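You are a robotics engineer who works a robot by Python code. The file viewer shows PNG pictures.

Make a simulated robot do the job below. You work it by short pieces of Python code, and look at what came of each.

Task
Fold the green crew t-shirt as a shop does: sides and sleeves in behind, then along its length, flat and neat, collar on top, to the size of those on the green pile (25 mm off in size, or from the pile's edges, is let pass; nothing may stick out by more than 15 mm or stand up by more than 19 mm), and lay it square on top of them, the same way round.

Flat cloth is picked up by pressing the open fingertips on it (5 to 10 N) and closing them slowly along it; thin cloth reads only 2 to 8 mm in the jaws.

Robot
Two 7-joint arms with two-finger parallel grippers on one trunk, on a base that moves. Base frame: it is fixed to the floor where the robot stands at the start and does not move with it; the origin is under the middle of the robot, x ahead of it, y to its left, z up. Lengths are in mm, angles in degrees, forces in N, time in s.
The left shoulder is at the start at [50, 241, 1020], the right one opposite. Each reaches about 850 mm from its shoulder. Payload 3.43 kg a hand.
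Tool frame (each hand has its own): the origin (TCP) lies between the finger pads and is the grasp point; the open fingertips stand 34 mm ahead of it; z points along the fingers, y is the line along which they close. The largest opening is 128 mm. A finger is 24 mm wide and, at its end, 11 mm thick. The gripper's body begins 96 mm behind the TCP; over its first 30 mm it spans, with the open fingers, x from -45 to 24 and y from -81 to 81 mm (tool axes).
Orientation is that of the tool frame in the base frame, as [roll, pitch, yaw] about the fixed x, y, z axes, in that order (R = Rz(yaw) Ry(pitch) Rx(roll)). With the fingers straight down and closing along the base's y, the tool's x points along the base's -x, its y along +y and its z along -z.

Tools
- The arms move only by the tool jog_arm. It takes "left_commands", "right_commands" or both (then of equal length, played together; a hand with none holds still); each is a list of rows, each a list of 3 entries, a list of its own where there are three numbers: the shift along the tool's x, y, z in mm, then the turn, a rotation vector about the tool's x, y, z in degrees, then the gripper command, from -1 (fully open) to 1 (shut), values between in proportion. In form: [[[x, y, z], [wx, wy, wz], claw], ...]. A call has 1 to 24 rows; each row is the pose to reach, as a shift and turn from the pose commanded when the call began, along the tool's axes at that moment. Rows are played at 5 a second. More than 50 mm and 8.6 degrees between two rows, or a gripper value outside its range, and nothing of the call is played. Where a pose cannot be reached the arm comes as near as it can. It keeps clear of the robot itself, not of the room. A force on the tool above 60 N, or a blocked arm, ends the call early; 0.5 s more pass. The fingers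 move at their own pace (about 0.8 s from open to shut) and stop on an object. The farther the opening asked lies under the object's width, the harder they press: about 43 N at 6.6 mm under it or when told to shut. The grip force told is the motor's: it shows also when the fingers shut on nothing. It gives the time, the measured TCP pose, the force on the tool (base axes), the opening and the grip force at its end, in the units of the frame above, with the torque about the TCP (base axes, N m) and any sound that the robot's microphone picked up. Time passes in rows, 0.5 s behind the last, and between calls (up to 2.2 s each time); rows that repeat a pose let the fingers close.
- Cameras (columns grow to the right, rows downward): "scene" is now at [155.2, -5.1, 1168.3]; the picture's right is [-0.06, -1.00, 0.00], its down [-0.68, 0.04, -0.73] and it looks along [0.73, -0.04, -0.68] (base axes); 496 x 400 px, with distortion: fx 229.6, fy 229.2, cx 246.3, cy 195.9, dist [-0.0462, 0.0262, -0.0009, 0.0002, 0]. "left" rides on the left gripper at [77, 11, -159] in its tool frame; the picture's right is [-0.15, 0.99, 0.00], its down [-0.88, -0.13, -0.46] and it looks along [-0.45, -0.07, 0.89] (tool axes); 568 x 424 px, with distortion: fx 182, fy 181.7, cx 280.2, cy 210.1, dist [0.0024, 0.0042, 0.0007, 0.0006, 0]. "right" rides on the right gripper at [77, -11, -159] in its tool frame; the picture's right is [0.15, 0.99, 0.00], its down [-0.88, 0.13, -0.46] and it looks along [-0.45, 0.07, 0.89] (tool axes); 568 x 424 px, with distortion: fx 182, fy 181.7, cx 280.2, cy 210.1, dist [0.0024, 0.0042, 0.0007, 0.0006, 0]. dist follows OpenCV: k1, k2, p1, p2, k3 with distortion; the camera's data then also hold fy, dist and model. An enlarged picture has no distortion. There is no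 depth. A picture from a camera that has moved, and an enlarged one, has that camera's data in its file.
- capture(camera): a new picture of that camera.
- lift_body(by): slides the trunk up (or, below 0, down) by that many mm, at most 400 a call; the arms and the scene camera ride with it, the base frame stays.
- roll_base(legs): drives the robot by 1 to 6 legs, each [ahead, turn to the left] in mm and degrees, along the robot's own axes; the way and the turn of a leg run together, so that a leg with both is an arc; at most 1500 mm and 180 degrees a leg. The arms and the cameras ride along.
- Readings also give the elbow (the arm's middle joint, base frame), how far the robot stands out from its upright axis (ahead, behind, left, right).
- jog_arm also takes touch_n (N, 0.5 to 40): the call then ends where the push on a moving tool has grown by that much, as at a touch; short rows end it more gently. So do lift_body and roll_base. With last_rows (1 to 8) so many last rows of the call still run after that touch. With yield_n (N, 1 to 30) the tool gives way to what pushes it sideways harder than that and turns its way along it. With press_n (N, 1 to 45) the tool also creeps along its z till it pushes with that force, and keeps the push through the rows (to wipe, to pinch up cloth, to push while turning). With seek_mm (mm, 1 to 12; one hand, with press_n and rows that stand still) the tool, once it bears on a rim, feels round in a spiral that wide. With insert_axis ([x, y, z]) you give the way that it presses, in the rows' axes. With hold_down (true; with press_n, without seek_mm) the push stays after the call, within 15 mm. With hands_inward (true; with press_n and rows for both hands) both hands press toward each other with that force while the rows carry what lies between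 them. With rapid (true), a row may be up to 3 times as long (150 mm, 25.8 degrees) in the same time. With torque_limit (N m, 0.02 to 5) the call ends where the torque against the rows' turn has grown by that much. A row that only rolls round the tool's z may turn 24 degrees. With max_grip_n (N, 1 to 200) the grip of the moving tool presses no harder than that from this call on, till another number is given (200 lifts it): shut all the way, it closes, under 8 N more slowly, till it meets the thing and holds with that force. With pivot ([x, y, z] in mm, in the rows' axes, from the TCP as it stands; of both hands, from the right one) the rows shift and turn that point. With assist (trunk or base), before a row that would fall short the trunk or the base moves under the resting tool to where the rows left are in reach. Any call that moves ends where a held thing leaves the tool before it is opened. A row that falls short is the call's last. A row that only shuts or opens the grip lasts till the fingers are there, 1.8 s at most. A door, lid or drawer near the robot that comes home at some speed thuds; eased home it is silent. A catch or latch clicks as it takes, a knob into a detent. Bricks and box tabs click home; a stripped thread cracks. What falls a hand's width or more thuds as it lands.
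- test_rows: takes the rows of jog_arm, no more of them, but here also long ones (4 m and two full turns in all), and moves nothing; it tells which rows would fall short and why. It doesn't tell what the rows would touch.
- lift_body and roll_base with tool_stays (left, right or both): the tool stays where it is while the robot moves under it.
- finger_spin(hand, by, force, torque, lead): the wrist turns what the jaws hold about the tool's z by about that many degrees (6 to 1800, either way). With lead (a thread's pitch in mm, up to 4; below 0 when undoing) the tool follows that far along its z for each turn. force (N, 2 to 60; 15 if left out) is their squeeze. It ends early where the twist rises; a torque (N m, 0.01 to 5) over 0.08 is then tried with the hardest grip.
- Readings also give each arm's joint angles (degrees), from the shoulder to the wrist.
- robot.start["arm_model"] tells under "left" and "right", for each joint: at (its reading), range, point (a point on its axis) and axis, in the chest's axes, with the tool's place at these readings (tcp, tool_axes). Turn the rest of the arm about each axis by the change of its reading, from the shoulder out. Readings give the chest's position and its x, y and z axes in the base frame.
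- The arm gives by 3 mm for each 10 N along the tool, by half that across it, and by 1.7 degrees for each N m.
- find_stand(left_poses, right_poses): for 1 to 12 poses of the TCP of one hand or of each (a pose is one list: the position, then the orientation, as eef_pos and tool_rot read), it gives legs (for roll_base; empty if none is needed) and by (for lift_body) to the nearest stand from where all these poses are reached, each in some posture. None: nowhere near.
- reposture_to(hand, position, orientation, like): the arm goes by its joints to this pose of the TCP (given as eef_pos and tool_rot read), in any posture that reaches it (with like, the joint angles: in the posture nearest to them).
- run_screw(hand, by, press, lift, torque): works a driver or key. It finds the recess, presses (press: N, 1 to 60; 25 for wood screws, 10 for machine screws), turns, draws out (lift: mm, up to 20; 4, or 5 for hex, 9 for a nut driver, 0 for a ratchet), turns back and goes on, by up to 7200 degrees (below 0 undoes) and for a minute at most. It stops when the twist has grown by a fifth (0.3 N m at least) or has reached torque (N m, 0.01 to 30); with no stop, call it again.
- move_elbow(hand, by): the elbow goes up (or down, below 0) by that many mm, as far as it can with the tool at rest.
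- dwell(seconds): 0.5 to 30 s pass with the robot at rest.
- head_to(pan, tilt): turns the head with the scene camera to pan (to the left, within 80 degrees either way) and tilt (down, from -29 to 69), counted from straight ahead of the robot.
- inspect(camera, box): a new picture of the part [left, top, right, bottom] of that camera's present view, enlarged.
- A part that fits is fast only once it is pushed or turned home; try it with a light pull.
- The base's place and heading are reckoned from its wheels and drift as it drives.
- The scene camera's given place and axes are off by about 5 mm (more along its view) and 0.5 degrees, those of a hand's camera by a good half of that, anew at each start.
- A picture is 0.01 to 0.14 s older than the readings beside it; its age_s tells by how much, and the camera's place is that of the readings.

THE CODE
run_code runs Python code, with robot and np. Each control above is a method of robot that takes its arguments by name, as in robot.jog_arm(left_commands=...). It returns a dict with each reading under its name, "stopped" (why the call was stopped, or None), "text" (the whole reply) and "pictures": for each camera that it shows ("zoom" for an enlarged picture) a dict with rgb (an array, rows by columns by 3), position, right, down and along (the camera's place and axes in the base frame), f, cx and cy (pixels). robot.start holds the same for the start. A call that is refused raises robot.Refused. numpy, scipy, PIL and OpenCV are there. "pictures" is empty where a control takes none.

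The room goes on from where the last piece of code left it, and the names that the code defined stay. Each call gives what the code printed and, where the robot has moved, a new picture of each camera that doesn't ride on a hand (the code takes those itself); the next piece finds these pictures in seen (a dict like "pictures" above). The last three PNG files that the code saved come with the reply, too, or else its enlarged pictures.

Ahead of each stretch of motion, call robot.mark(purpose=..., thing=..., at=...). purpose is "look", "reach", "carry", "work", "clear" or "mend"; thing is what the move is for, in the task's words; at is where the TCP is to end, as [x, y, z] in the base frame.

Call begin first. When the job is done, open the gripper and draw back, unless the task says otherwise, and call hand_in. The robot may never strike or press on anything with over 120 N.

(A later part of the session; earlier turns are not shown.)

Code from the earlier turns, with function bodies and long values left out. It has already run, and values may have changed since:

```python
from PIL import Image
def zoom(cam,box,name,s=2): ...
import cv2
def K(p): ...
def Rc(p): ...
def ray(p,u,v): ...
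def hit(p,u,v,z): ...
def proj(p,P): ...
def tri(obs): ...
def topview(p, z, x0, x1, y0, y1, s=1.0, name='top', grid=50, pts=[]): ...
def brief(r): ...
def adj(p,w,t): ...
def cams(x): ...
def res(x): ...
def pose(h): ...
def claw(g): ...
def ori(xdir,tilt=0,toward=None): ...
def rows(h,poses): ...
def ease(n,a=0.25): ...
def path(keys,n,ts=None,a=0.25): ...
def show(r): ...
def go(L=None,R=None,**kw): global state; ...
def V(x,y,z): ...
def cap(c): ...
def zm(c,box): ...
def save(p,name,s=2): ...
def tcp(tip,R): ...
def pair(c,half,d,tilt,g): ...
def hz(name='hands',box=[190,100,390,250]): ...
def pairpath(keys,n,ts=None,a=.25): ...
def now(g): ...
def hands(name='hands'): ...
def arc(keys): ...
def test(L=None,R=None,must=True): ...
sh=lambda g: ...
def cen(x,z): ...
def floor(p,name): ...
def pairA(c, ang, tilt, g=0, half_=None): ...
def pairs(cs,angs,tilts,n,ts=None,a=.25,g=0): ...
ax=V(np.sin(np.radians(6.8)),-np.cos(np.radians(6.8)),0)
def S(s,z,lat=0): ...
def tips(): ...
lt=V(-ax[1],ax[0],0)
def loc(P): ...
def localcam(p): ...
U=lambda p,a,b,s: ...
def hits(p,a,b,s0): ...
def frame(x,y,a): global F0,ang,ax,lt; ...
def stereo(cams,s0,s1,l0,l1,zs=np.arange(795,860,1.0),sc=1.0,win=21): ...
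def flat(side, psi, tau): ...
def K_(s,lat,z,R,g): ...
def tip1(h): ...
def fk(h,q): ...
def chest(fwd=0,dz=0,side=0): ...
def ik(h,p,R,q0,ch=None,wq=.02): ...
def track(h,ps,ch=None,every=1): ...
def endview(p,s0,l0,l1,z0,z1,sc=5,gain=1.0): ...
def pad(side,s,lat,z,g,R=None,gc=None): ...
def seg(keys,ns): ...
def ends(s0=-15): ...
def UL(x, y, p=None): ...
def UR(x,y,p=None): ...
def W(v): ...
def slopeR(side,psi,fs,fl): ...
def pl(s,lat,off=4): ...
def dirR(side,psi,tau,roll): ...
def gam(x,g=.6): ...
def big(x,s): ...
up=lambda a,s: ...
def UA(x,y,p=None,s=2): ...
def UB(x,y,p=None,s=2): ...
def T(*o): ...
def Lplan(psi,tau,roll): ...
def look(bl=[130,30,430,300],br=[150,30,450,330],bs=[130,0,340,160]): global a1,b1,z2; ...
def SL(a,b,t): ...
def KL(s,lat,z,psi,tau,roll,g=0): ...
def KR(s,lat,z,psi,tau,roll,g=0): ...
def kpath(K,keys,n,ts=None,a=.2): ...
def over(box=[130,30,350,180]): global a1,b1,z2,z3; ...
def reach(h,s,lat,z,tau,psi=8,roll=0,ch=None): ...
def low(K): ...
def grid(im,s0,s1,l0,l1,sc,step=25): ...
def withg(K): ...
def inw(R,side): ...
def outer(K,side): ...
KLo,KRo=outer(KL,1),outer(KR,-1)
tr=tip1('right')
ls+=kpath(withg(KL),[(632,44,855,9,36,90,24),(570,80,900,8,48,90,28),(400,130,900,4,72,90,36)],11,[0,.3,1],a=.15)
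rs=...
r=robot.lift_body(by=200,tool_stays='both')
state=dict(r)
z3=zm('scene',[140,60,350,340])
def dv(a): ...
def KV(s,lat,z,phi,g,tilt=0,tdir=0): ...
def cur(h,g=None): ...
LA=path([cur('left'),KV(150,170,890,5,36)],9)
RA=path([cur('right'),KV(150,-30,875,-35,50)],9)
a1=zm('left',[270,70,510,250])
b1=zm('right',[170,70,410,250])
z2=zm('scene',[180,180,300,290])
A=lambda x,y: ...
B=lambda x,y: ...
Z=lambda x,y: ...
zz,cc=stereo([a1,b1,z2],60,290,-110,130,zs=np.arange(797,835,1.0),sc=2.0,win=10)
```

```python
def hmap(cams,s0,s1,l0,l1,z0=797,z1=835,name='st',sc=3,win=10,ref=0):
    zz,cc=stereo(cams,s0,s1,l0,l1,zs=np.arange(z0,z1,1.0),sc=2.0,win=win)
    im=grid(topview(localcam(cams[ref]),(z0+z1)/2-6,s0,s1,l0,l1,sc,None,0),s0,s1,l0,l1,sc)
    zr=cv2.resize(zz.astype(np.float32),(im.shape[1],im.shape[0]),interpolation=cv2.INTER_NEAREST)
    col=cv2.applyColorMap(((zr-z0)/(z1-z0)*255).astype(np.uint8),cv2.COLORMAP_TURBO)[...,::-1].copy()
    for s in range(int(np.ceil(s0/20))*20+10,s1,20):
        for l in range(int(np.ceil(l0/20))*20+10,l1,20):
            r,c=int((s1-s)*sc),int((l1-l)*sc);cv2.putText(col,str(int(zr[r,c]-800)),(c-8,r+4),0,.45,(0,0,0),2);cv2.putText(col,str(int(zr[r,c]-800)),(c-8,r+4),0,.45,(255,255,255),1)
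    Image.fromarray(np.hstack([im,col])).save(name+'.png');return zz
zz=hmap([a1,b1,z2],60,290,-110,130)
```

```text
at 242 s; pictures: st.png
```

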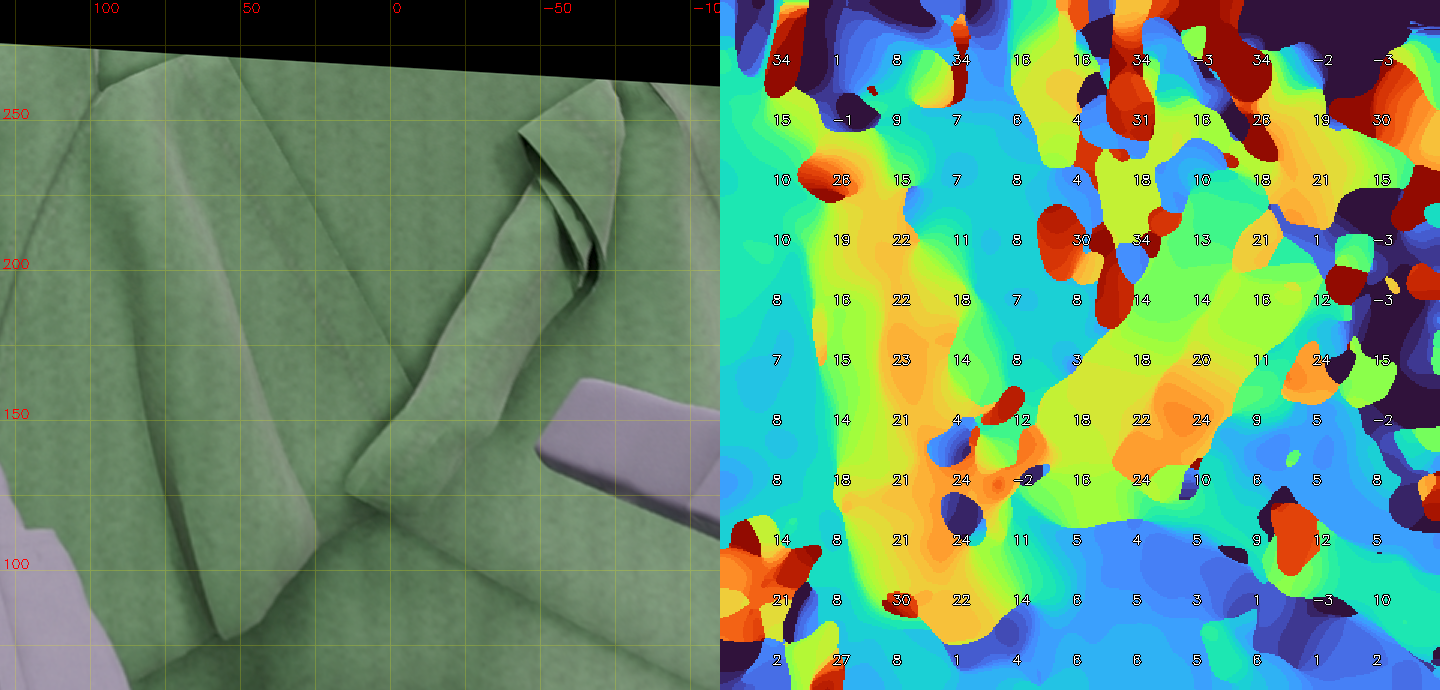

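```python
k1=KV(133,-10.5,811,-32,46);k2=KV(133+.53*18,-10.5+.85*18,811,-32,0)
RA=path([cur('right'),KV(134,-12,835,-32,46),k1],6,[0,.6,1])
RA+=[(k1[0]+(k2[0]-k1[0])*f,k1[1],46*(1-f)) for f in(.15,.35,.55,.78,1,1)]
test(R=RA);go(R=RA)
a1=zm('left',[290,70,530,250]);b1=zm('right',[190,100,390,250]);z2=zm('scene',[180,190,300,300])
def sv(): 
    Image.fromarray(gam(np.hstack([a1['rgb'][:420],b1['rgb'][:420]]),.7)).resize((int((a1['rgb'].shape[1]+b1['rgb'].shape[1])*1.5),630),Image.LANCZOS).save('hz.png');big(gam(z2['rgb'],.7),3).save('z0.png')
sv()
```

```text
every row is in reach
t 245.0 stopped None
left [1153.1, 160.3, 924.3] [179.8, -0.1, -83.6] F [-0.9, -0.6, 1.2] open 35.4 0.0 q [93.4, 48.6, -99.7, 123.2, -92.1, 82.6, 79.3] elb [1432.0, 268.0, 1199.0]
right [988.3, 164.5, 844.8] [179.7, -0.2, -120.9] F [-0.8, -0.3, 0.4] open 4.9 43.5 q [67.3, 11.7, -86.4, 101.7, -112.1, 93.6, 121.3] elb [690.0, 181.0, 1071.0]
{"right joints allow a turn about the tool's z of": [60.0, -290.0], 'trunk travel left (down, up)': [-361.0, 40.0], 'robot x, y, heading': [967.3, 522.5, -88.0], 'stands out': [470.0, 280.0, 520.0, 330.0], 'chest position': [963.8, 523.3, 1189.1], 'head pan, tilt': [-0.1, 54.9], 'stops so far': 1}
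at 245 s; pictures: scene, hz.png, z0.png
```

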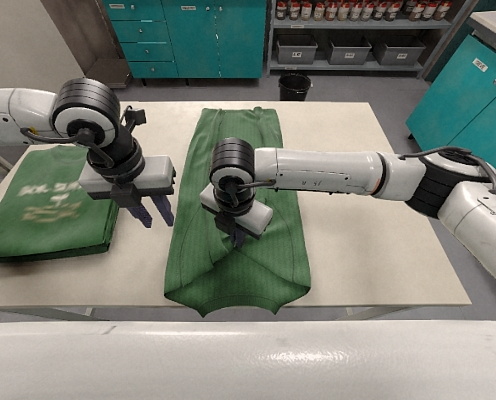

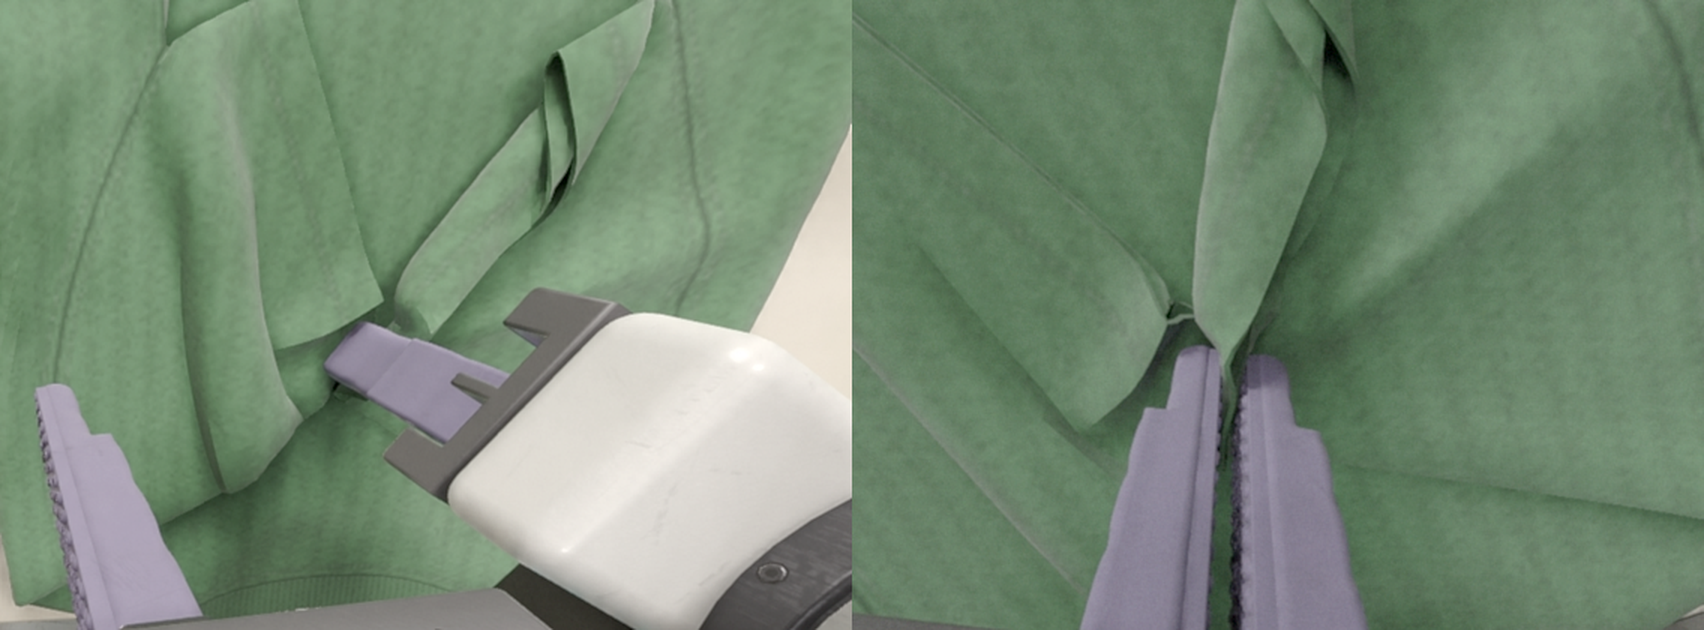

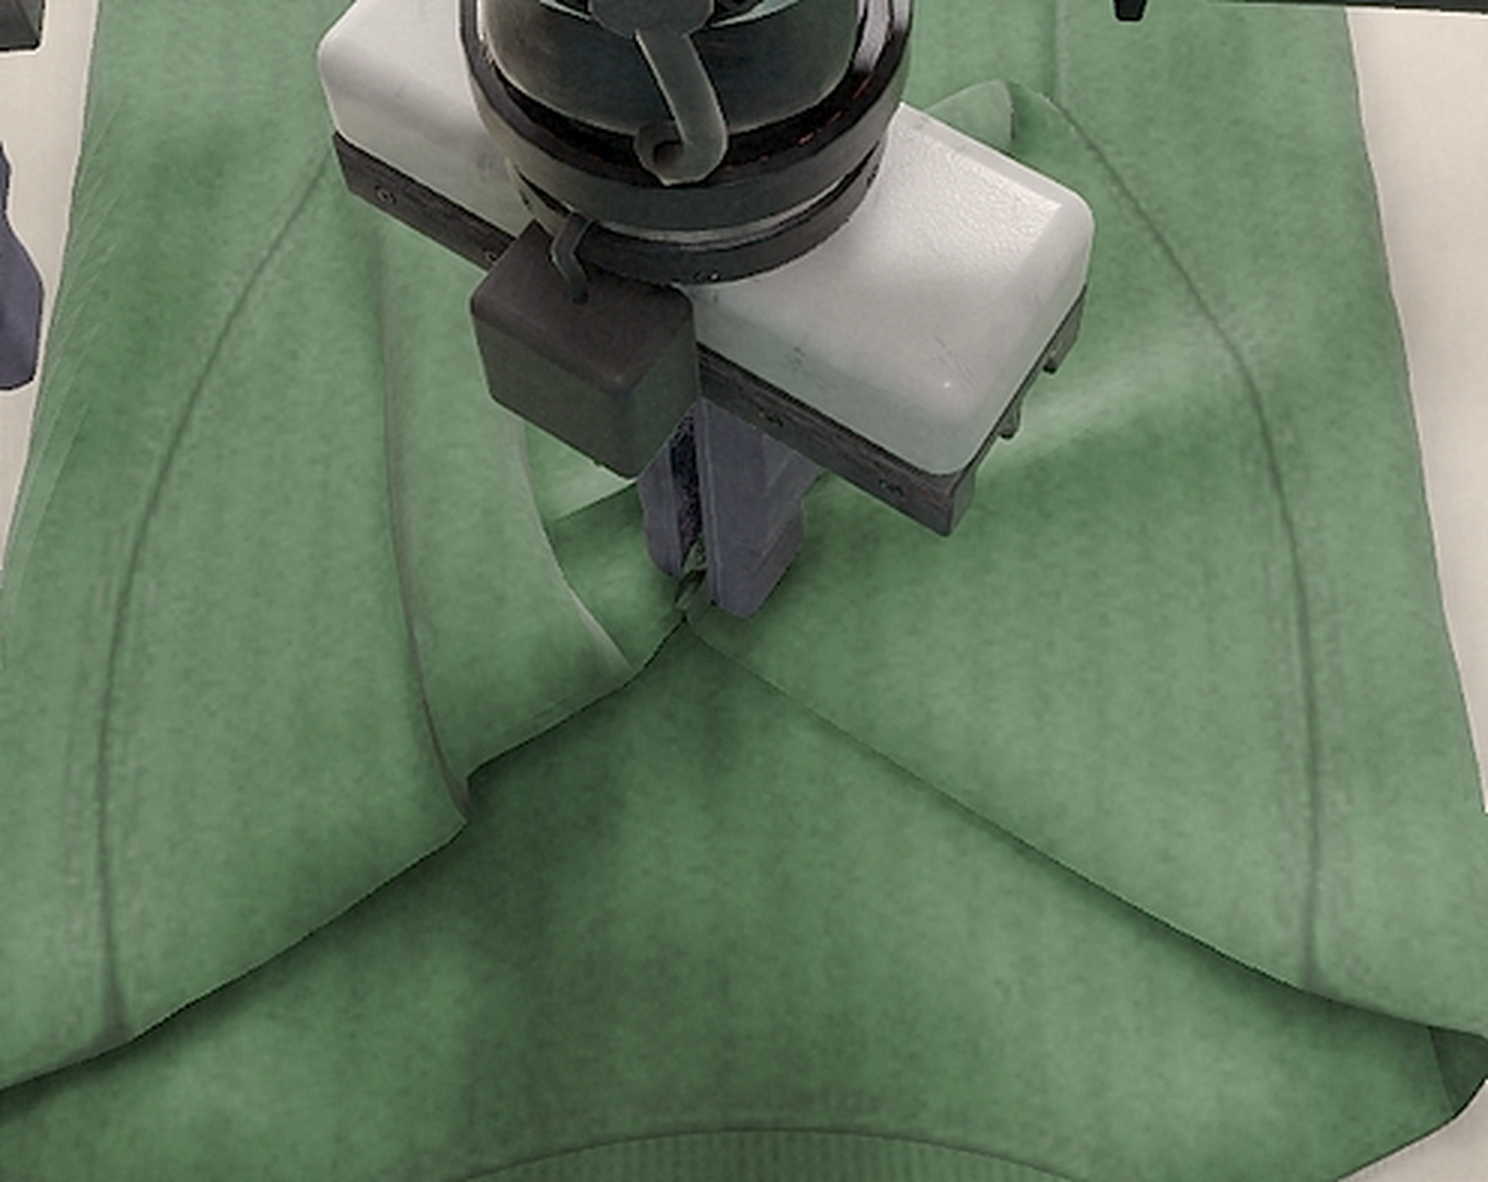

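```python
k=cur('right',0);RA=path([k,(k[0]+W([0,-8,32]),k[1],0)],4)
robot.mark(purpose='work',thing='right sleeve of the green t-shirt',at=[float(v) for v in KV(140,-175,975,-32,0)[0]])
go(R=RA)
a1=zm('left',[310,90,510,240]);b1=zm('right',[190,100,390,250]);z2=zm('scene',[195,205,285,295]);sv()
```

```text
t 246.3 stopped None
left [1153.1, 160.4, 924.3] [179.8, -0.1, -83.5] F [-1.0, -0.5, 1.3] open 35.4 0.0 q [93.4, 48.6, -99.7, 123.2, -92.1, 82.6, 79.3] elb [1432.0, 268.0, 1199.0]
right [980.0, 164.5, 876.7] [179.8, -0.2, -120.9] F [0.2, 0.0, 1.5] open 4.9 42.9 q [69.8, 13.1, -83.6, 105.0, -108.7, 96.7, 122.3] elb [682.0, 176.0, 1086.0]
{"right joints allow a turn about the tool's z of": [60.0, -290.0], 'trunk travel left (down, up)': [-361.0, 40.0], 'robot x, y, heading': [967.3, 522.5, -88.0], 'stands out': [470.0, 280.0, 520.0, 340.0], 'chest position': [963.8, 523.3, 1189.1], 'head pan, tilt': [-0.1, 54.9], 'stops so far': 1}
at 246 s; pictures: scene, hz.png, z0.png
```

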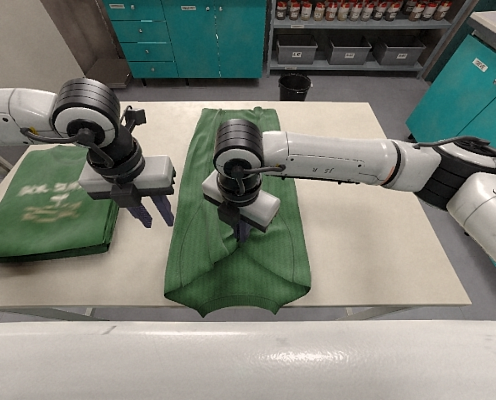

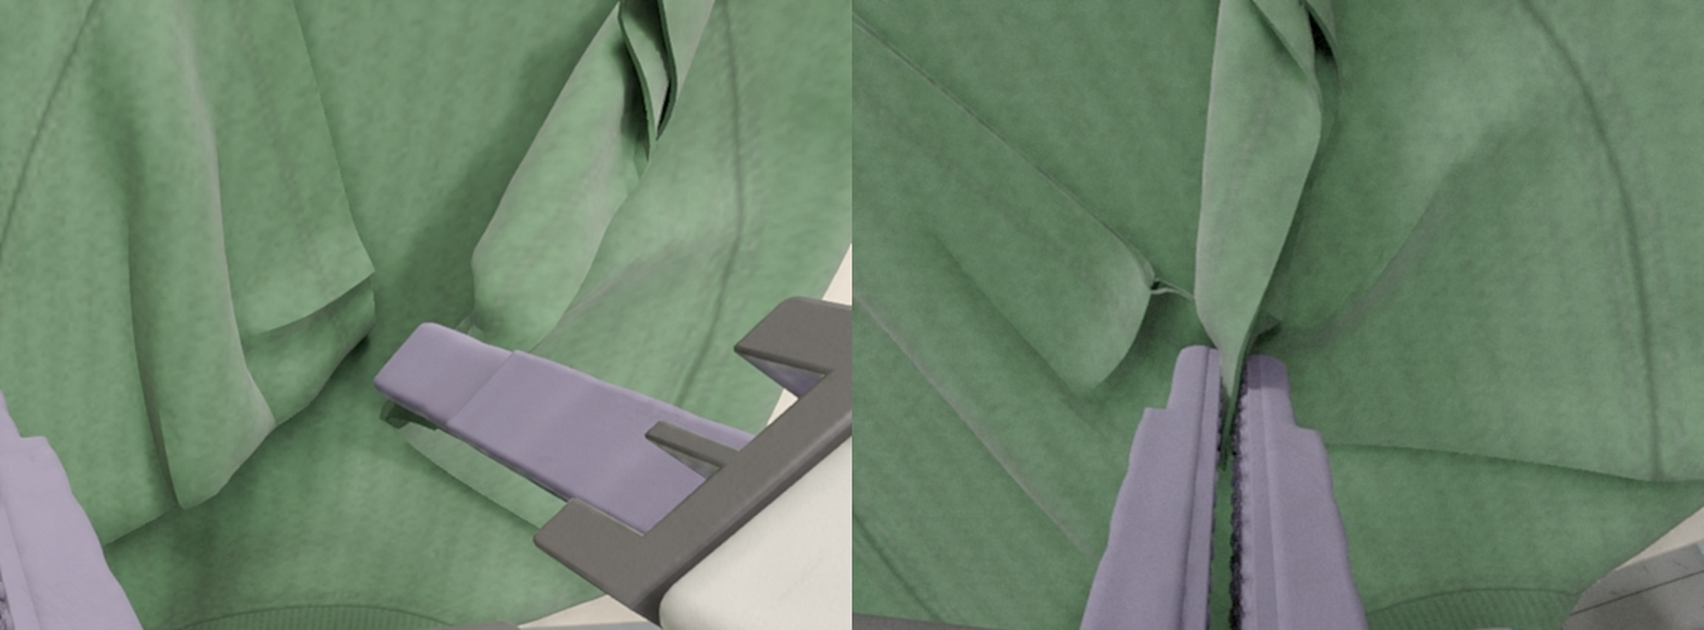

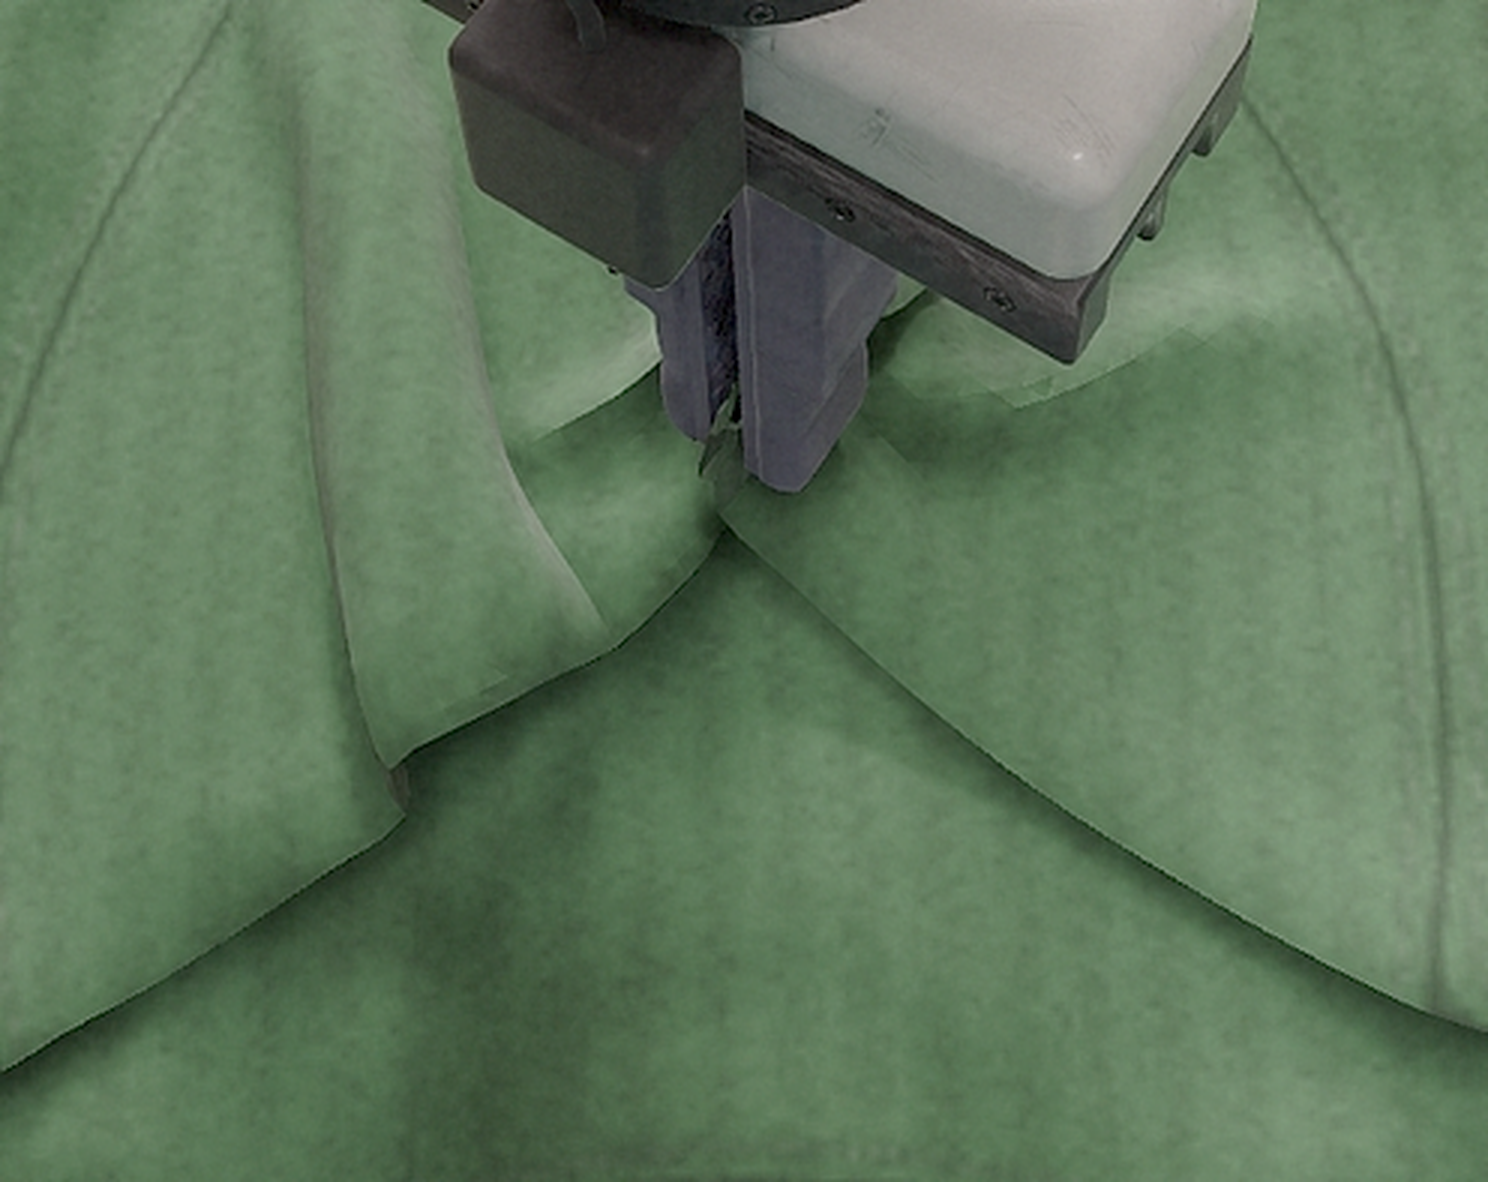

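```python
print(T(A(374,271),B(1150,286)),T(A(372,338),Z(722,530)),T(A(262,330),Z(535,440)))
RA=path([cur('right',0),KV(160,-70,895,-25,0,22,90),KV(182,-152,900,-15,0,45,90)],12)
LA=path([cur('left'),KV(152,110,890,-25,38),KV(155,14,850,-63,40)],12)
test(LA,RA)
robot.mark(purpose='reach',thing='left sleeve of the green t-shirt',at=[float(v) for v in KV(155,14,811,-63,40)[0]])
go(LA,RA)
a1=zm('left',[180,90,400,255]);b1=zm('right',[40,60,340,285]);z2=zm('scene',[180,185,310,305]);sv()
```

```text
(array([171.9,   7.5, 821.6]), array([1.6, 1.6])) (array([138.2,   0.4, 806.5]), array([8., 8.])) (array([148.7,  38.9, 812.4]), array([2.3, 2.3]))
every row is in reach
t 249.3 stopped None
left [997.3, 152.0, 884.0] [180.0, 0.1, -151.7] F [-0.2, 1.0, 1.4] open 38.2 0.0 q [88.2, 17.6, -100.9, 106.8, -95.0, 79.6, 26.3] elb [1291.0, 182.0, 1176.0]
right [808.2, 119.1, 923.2] [-135.9, 10.8, -99.3] F [0.0, 0.8, 0.2] open 4.4 43.5 q [46.6, 66.1, -56.9, 111.9, -70.4, 61.5, 46.3] elb [451.0, 347.0, 1100.0]
{"left joints allow a turn about the tool's z of": [190.0, -150.0], "right joints allow a turn about the tool's z of": [130.0, -220.0], 'trunk travel left (down, up)': [-361.0, 40.0], 'robot x, y, heading': [967.3, 522.5, -88.0], 'stands out': [500.0, 280.0, 370.0, 590.0], 'chest position': [963.9, 523.3, 1189.3], 'head pan, tilt': [-0.1, 54.9], 'stops so far': 1}
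at 249 s; pictures: scene, hz.png, z0.png
```

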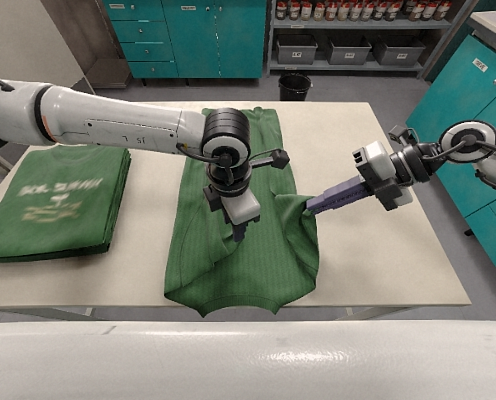

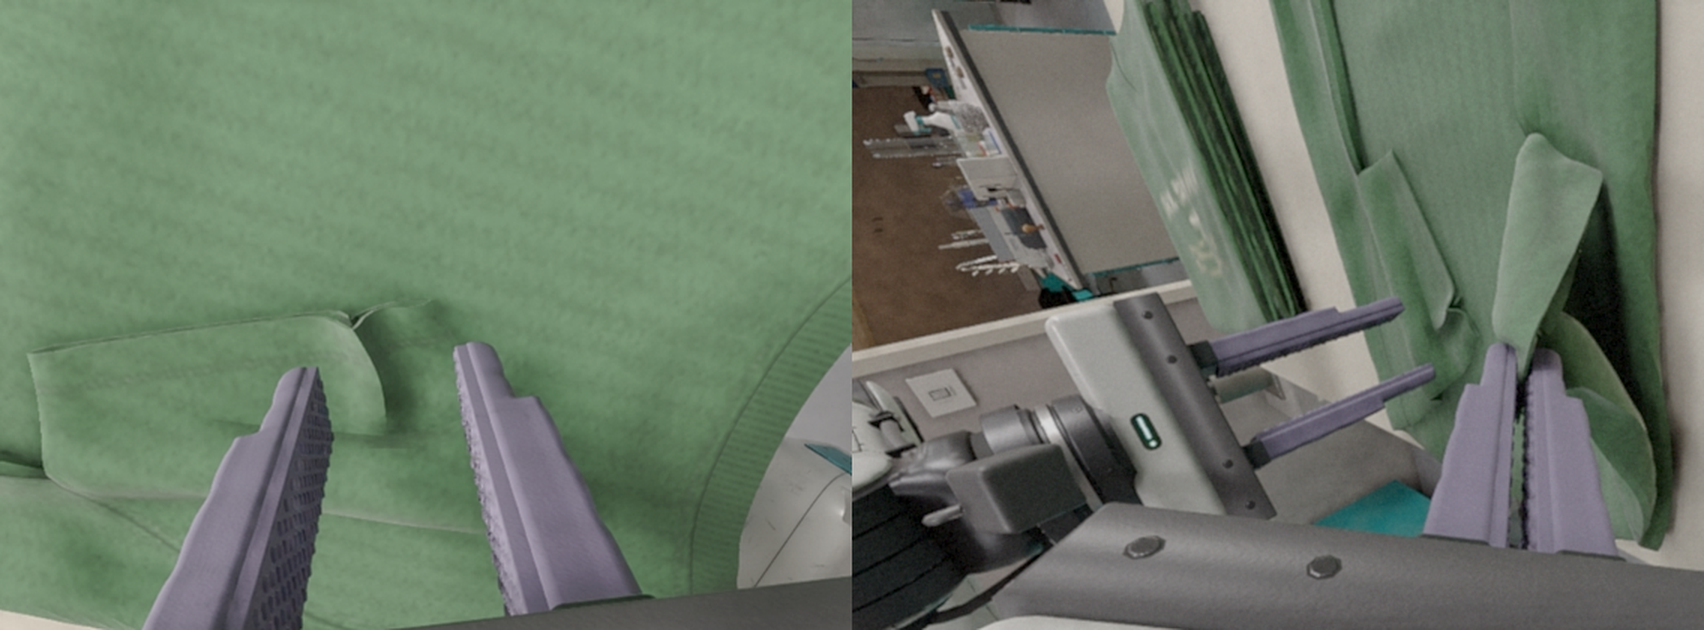

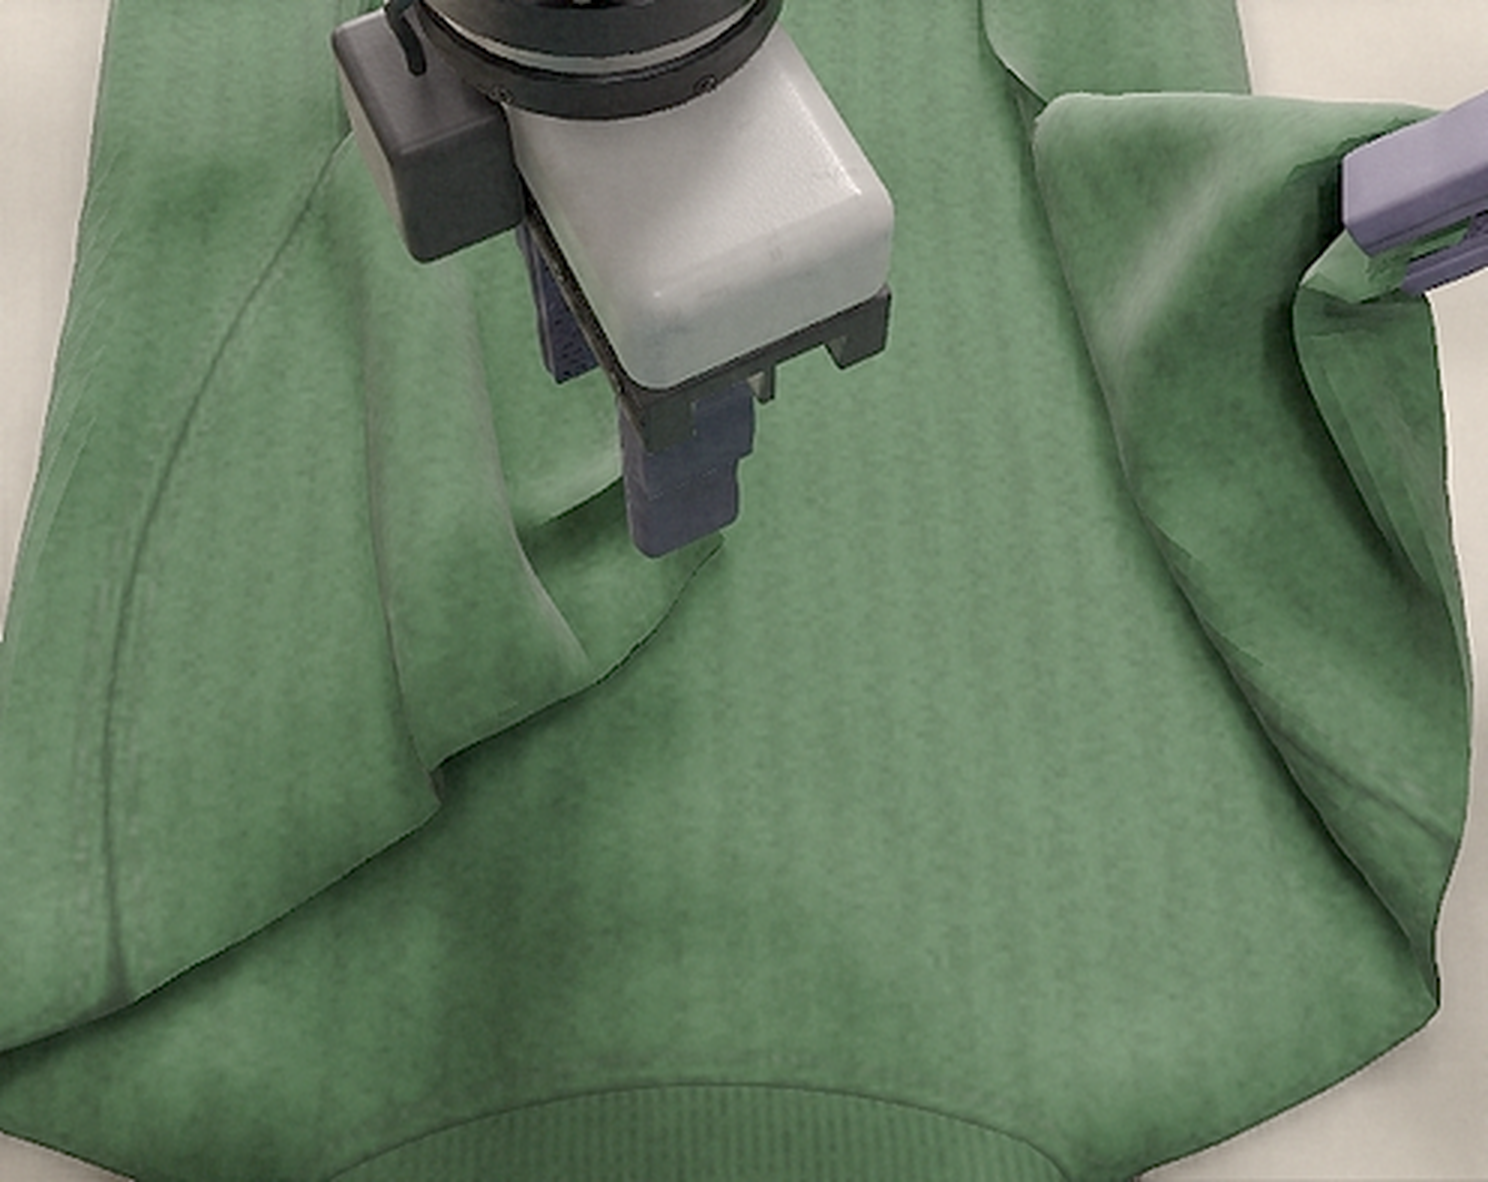

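```python
k1=KV(166,15,811,-60,32)
LA=path([cur('left'),KV(165,15,828,-60,33),k1],5,[0,.6,1])+[(k1[0],k1[1],g) for g in(24,16,8,0,0)]
test(LA);go(LA)
a1=zm('left',[180,90,400,255]);b1=zm('right',[160,100,340,235]);z2=zm('scene',[180,185,310,305]);sv()
```

```text
every row is in reach
t 257.6 stopped None
left [999.6, 140.6, 845.0] [-179.7, 0.0, -148.4] F [-0.9, 0.9, 1.8] open 2.9 42.9 q [84.3, 17.0, -103.7, 102.7, -99.1, 76.5, 27.3] elb [1287.0, 183.0, 1155.0]
right [808.4, 119.2, 923.2] [-135.9, 10.8, -99.3] F [0.0, 0.9, 0.0] open 4.4 43.0 q [46.7, 66.0, -56.9, 111.9, -70.4, 61.5, 46.4] elb [451.0, 347.0, 1100.0]
{"left joints allow a turn about the tool's z of": [200.0, -150.0], 'trunk travel left (down, up)': [-361.0, 40.0], 'robot x, y, heading': [967.3, 522.5, -88.0], 'stands out': [500.0, 280.0, 370.0, 590.0], 'chest position': [963.8, 523.3, 1189.3], 'head pan, tilt': [-0.1, 54.9], 'stops so far': 1, 'left_mean force': [-0.85, 1.07, 1.7], 'right_mean force': [-0.03, 0.83, 0.0]}
at 258 s; pictures: scene, hz.png, z0.png
```

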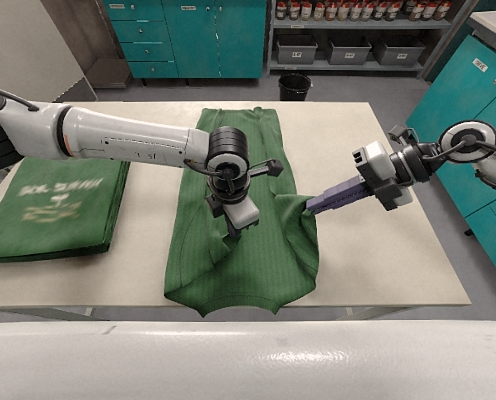

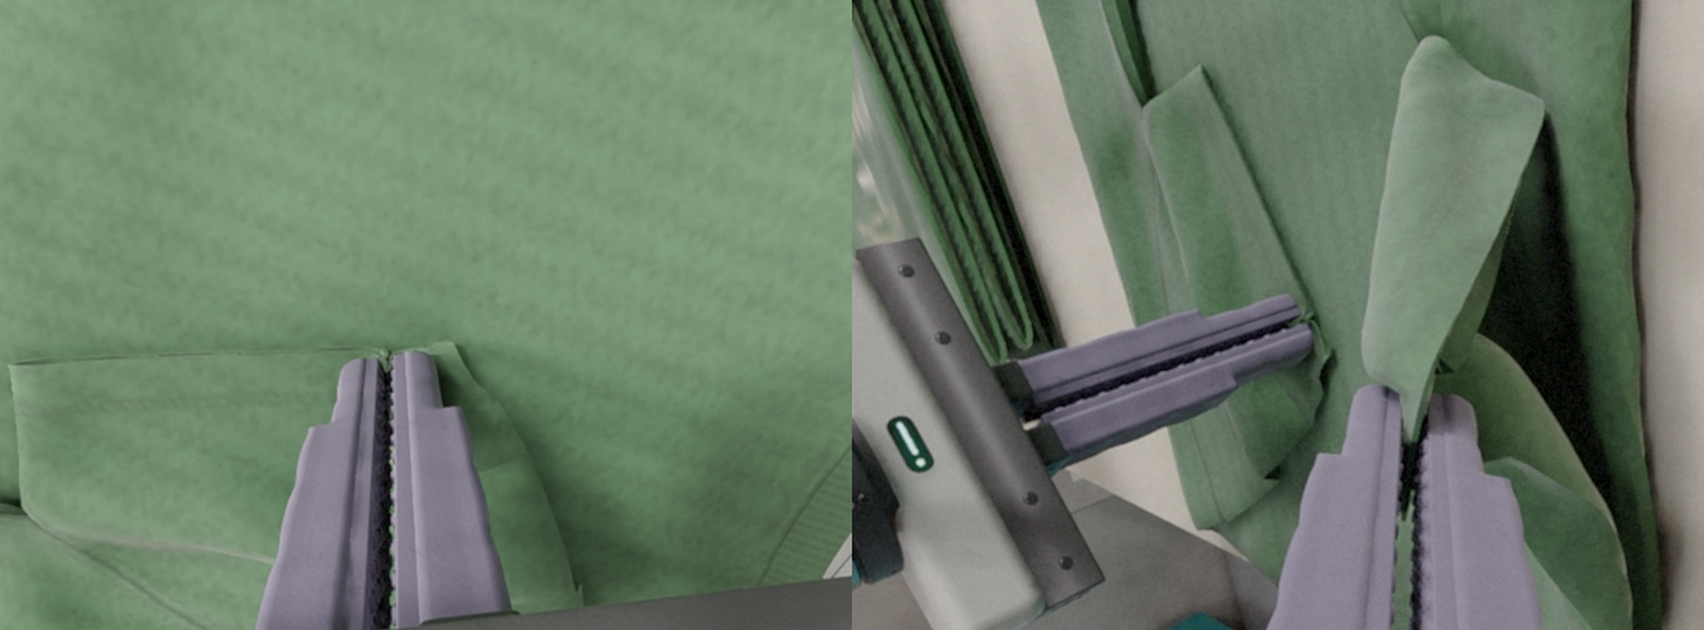

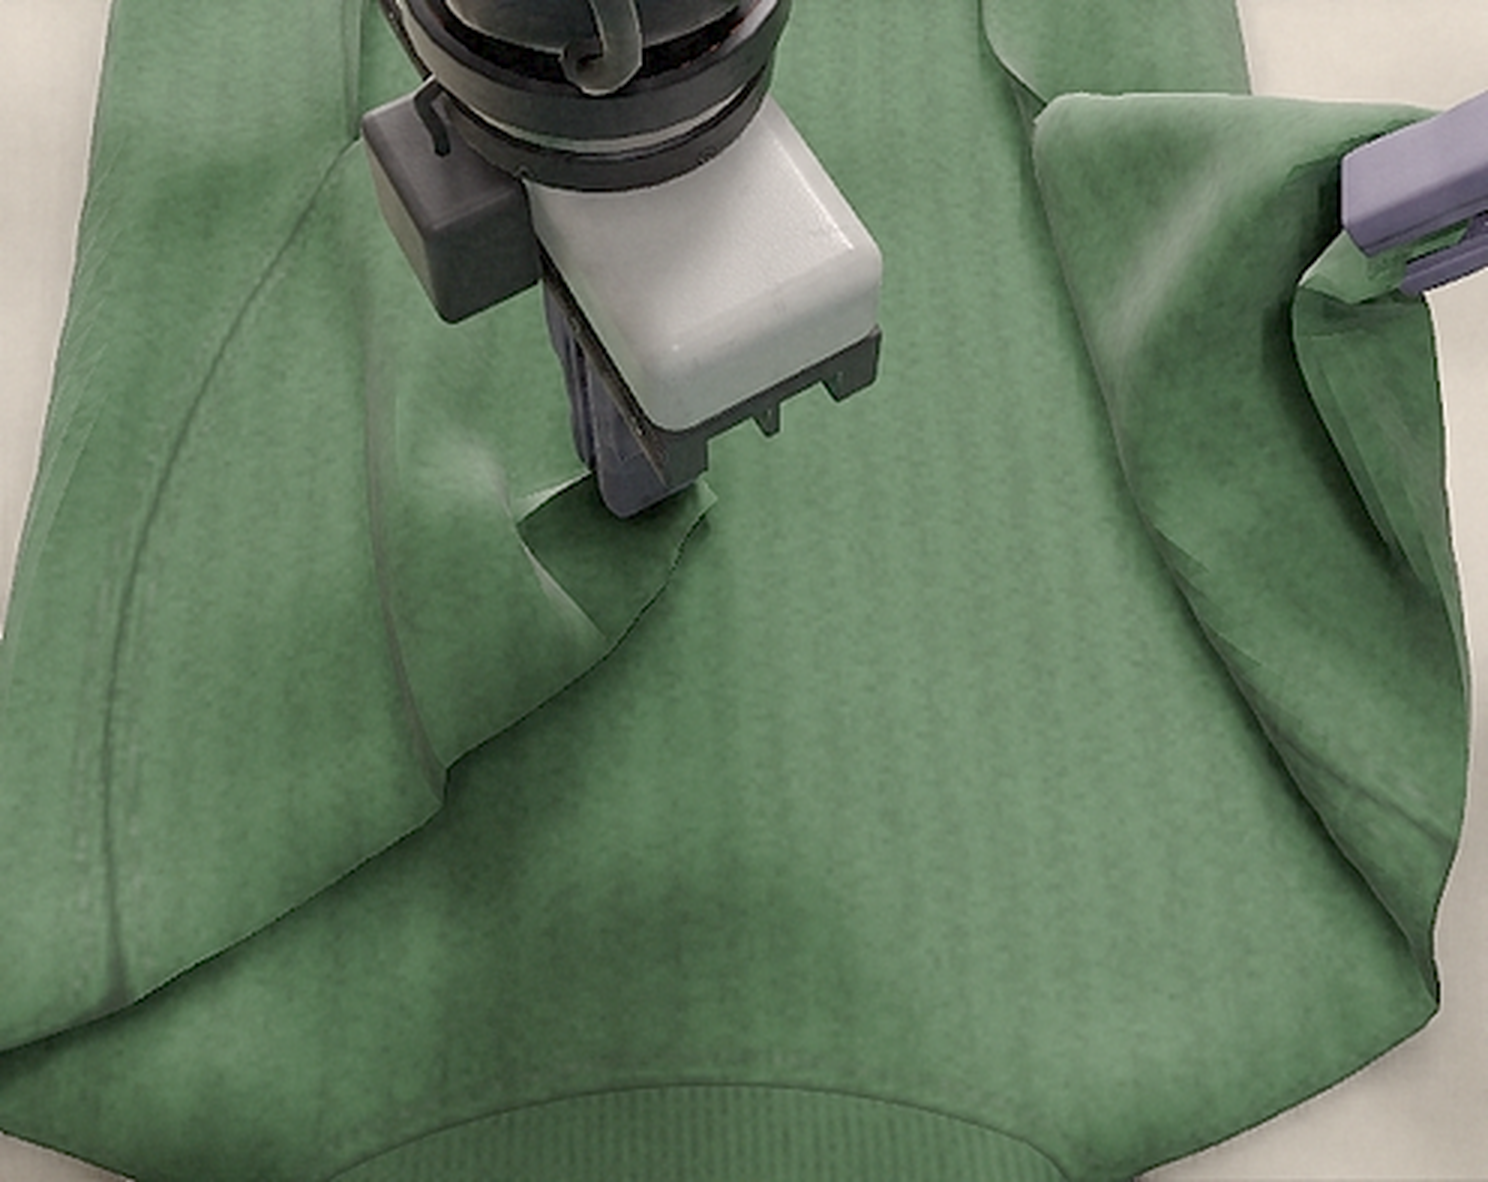

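```python
LA=path([cur('left',0),KV(167,-2,858,-60,0,3,-90),KV(169,-38,862,-60,0,8,-90),KV(170,-66,826,-60,0,12,-90)],10,[0,.35,.65,1])
test(LA)
robot.mark(purpose='work',thing='left sleeve of the green t-shirt',at=[float(v) for v in LA[-1][0]])
go(LA)
def tv(s0=-60,s1=420,l0=-230,l1=230,box=[140,140,350,330],z=806,sc=2.6):
    global z3
    z3=zm('scene',box);Image.fromarray(grid(topview(localcam(z3),z,s0,s1,l0,l1,sc,None,0),s0,s1,l0,l1,sc)).save('top.png')
tv();a1,b1=hands()
```

```text
every row is in reach
t 260.1 stopped None
left [925.6, 135.3, 859.5] [173.8, -10.6, -148.3] F [-0.3, 0.7, 2.1] open 2.9 43.3 q [81.2, 13.5, -98.3, 99.1, -99.4, 69.0, 26.1] elb [1269.0, 180.0, 1140.0]
right [808.5, 119.2, 923.3] [-135.9, 10.8, -99.3] F [-0.8, 1.2, 0.4] open 4.4 43.4 q [46.7, 66.0, -56.9, 111.9, -70.4, 61.5, 46.4] elb [451.0, 347.0, 1100.0]
{"left joints allow a turn about the tool's z of": [190.0, -150.0], 'trunk travel left (down, up)': [-361.0, 40.0], 'robot x, y, heading': [967.3, 522.5, -88.0], 'stands out': [500.0, 280.0, 350.0, 590.0], 'chest position': [963.9, 523.3, 1189.3], 'head pan, tilt': [-0.1, 54.9], 'stops so far': 1}
at 260 s; pictures: scene, top.png, hands.png
```

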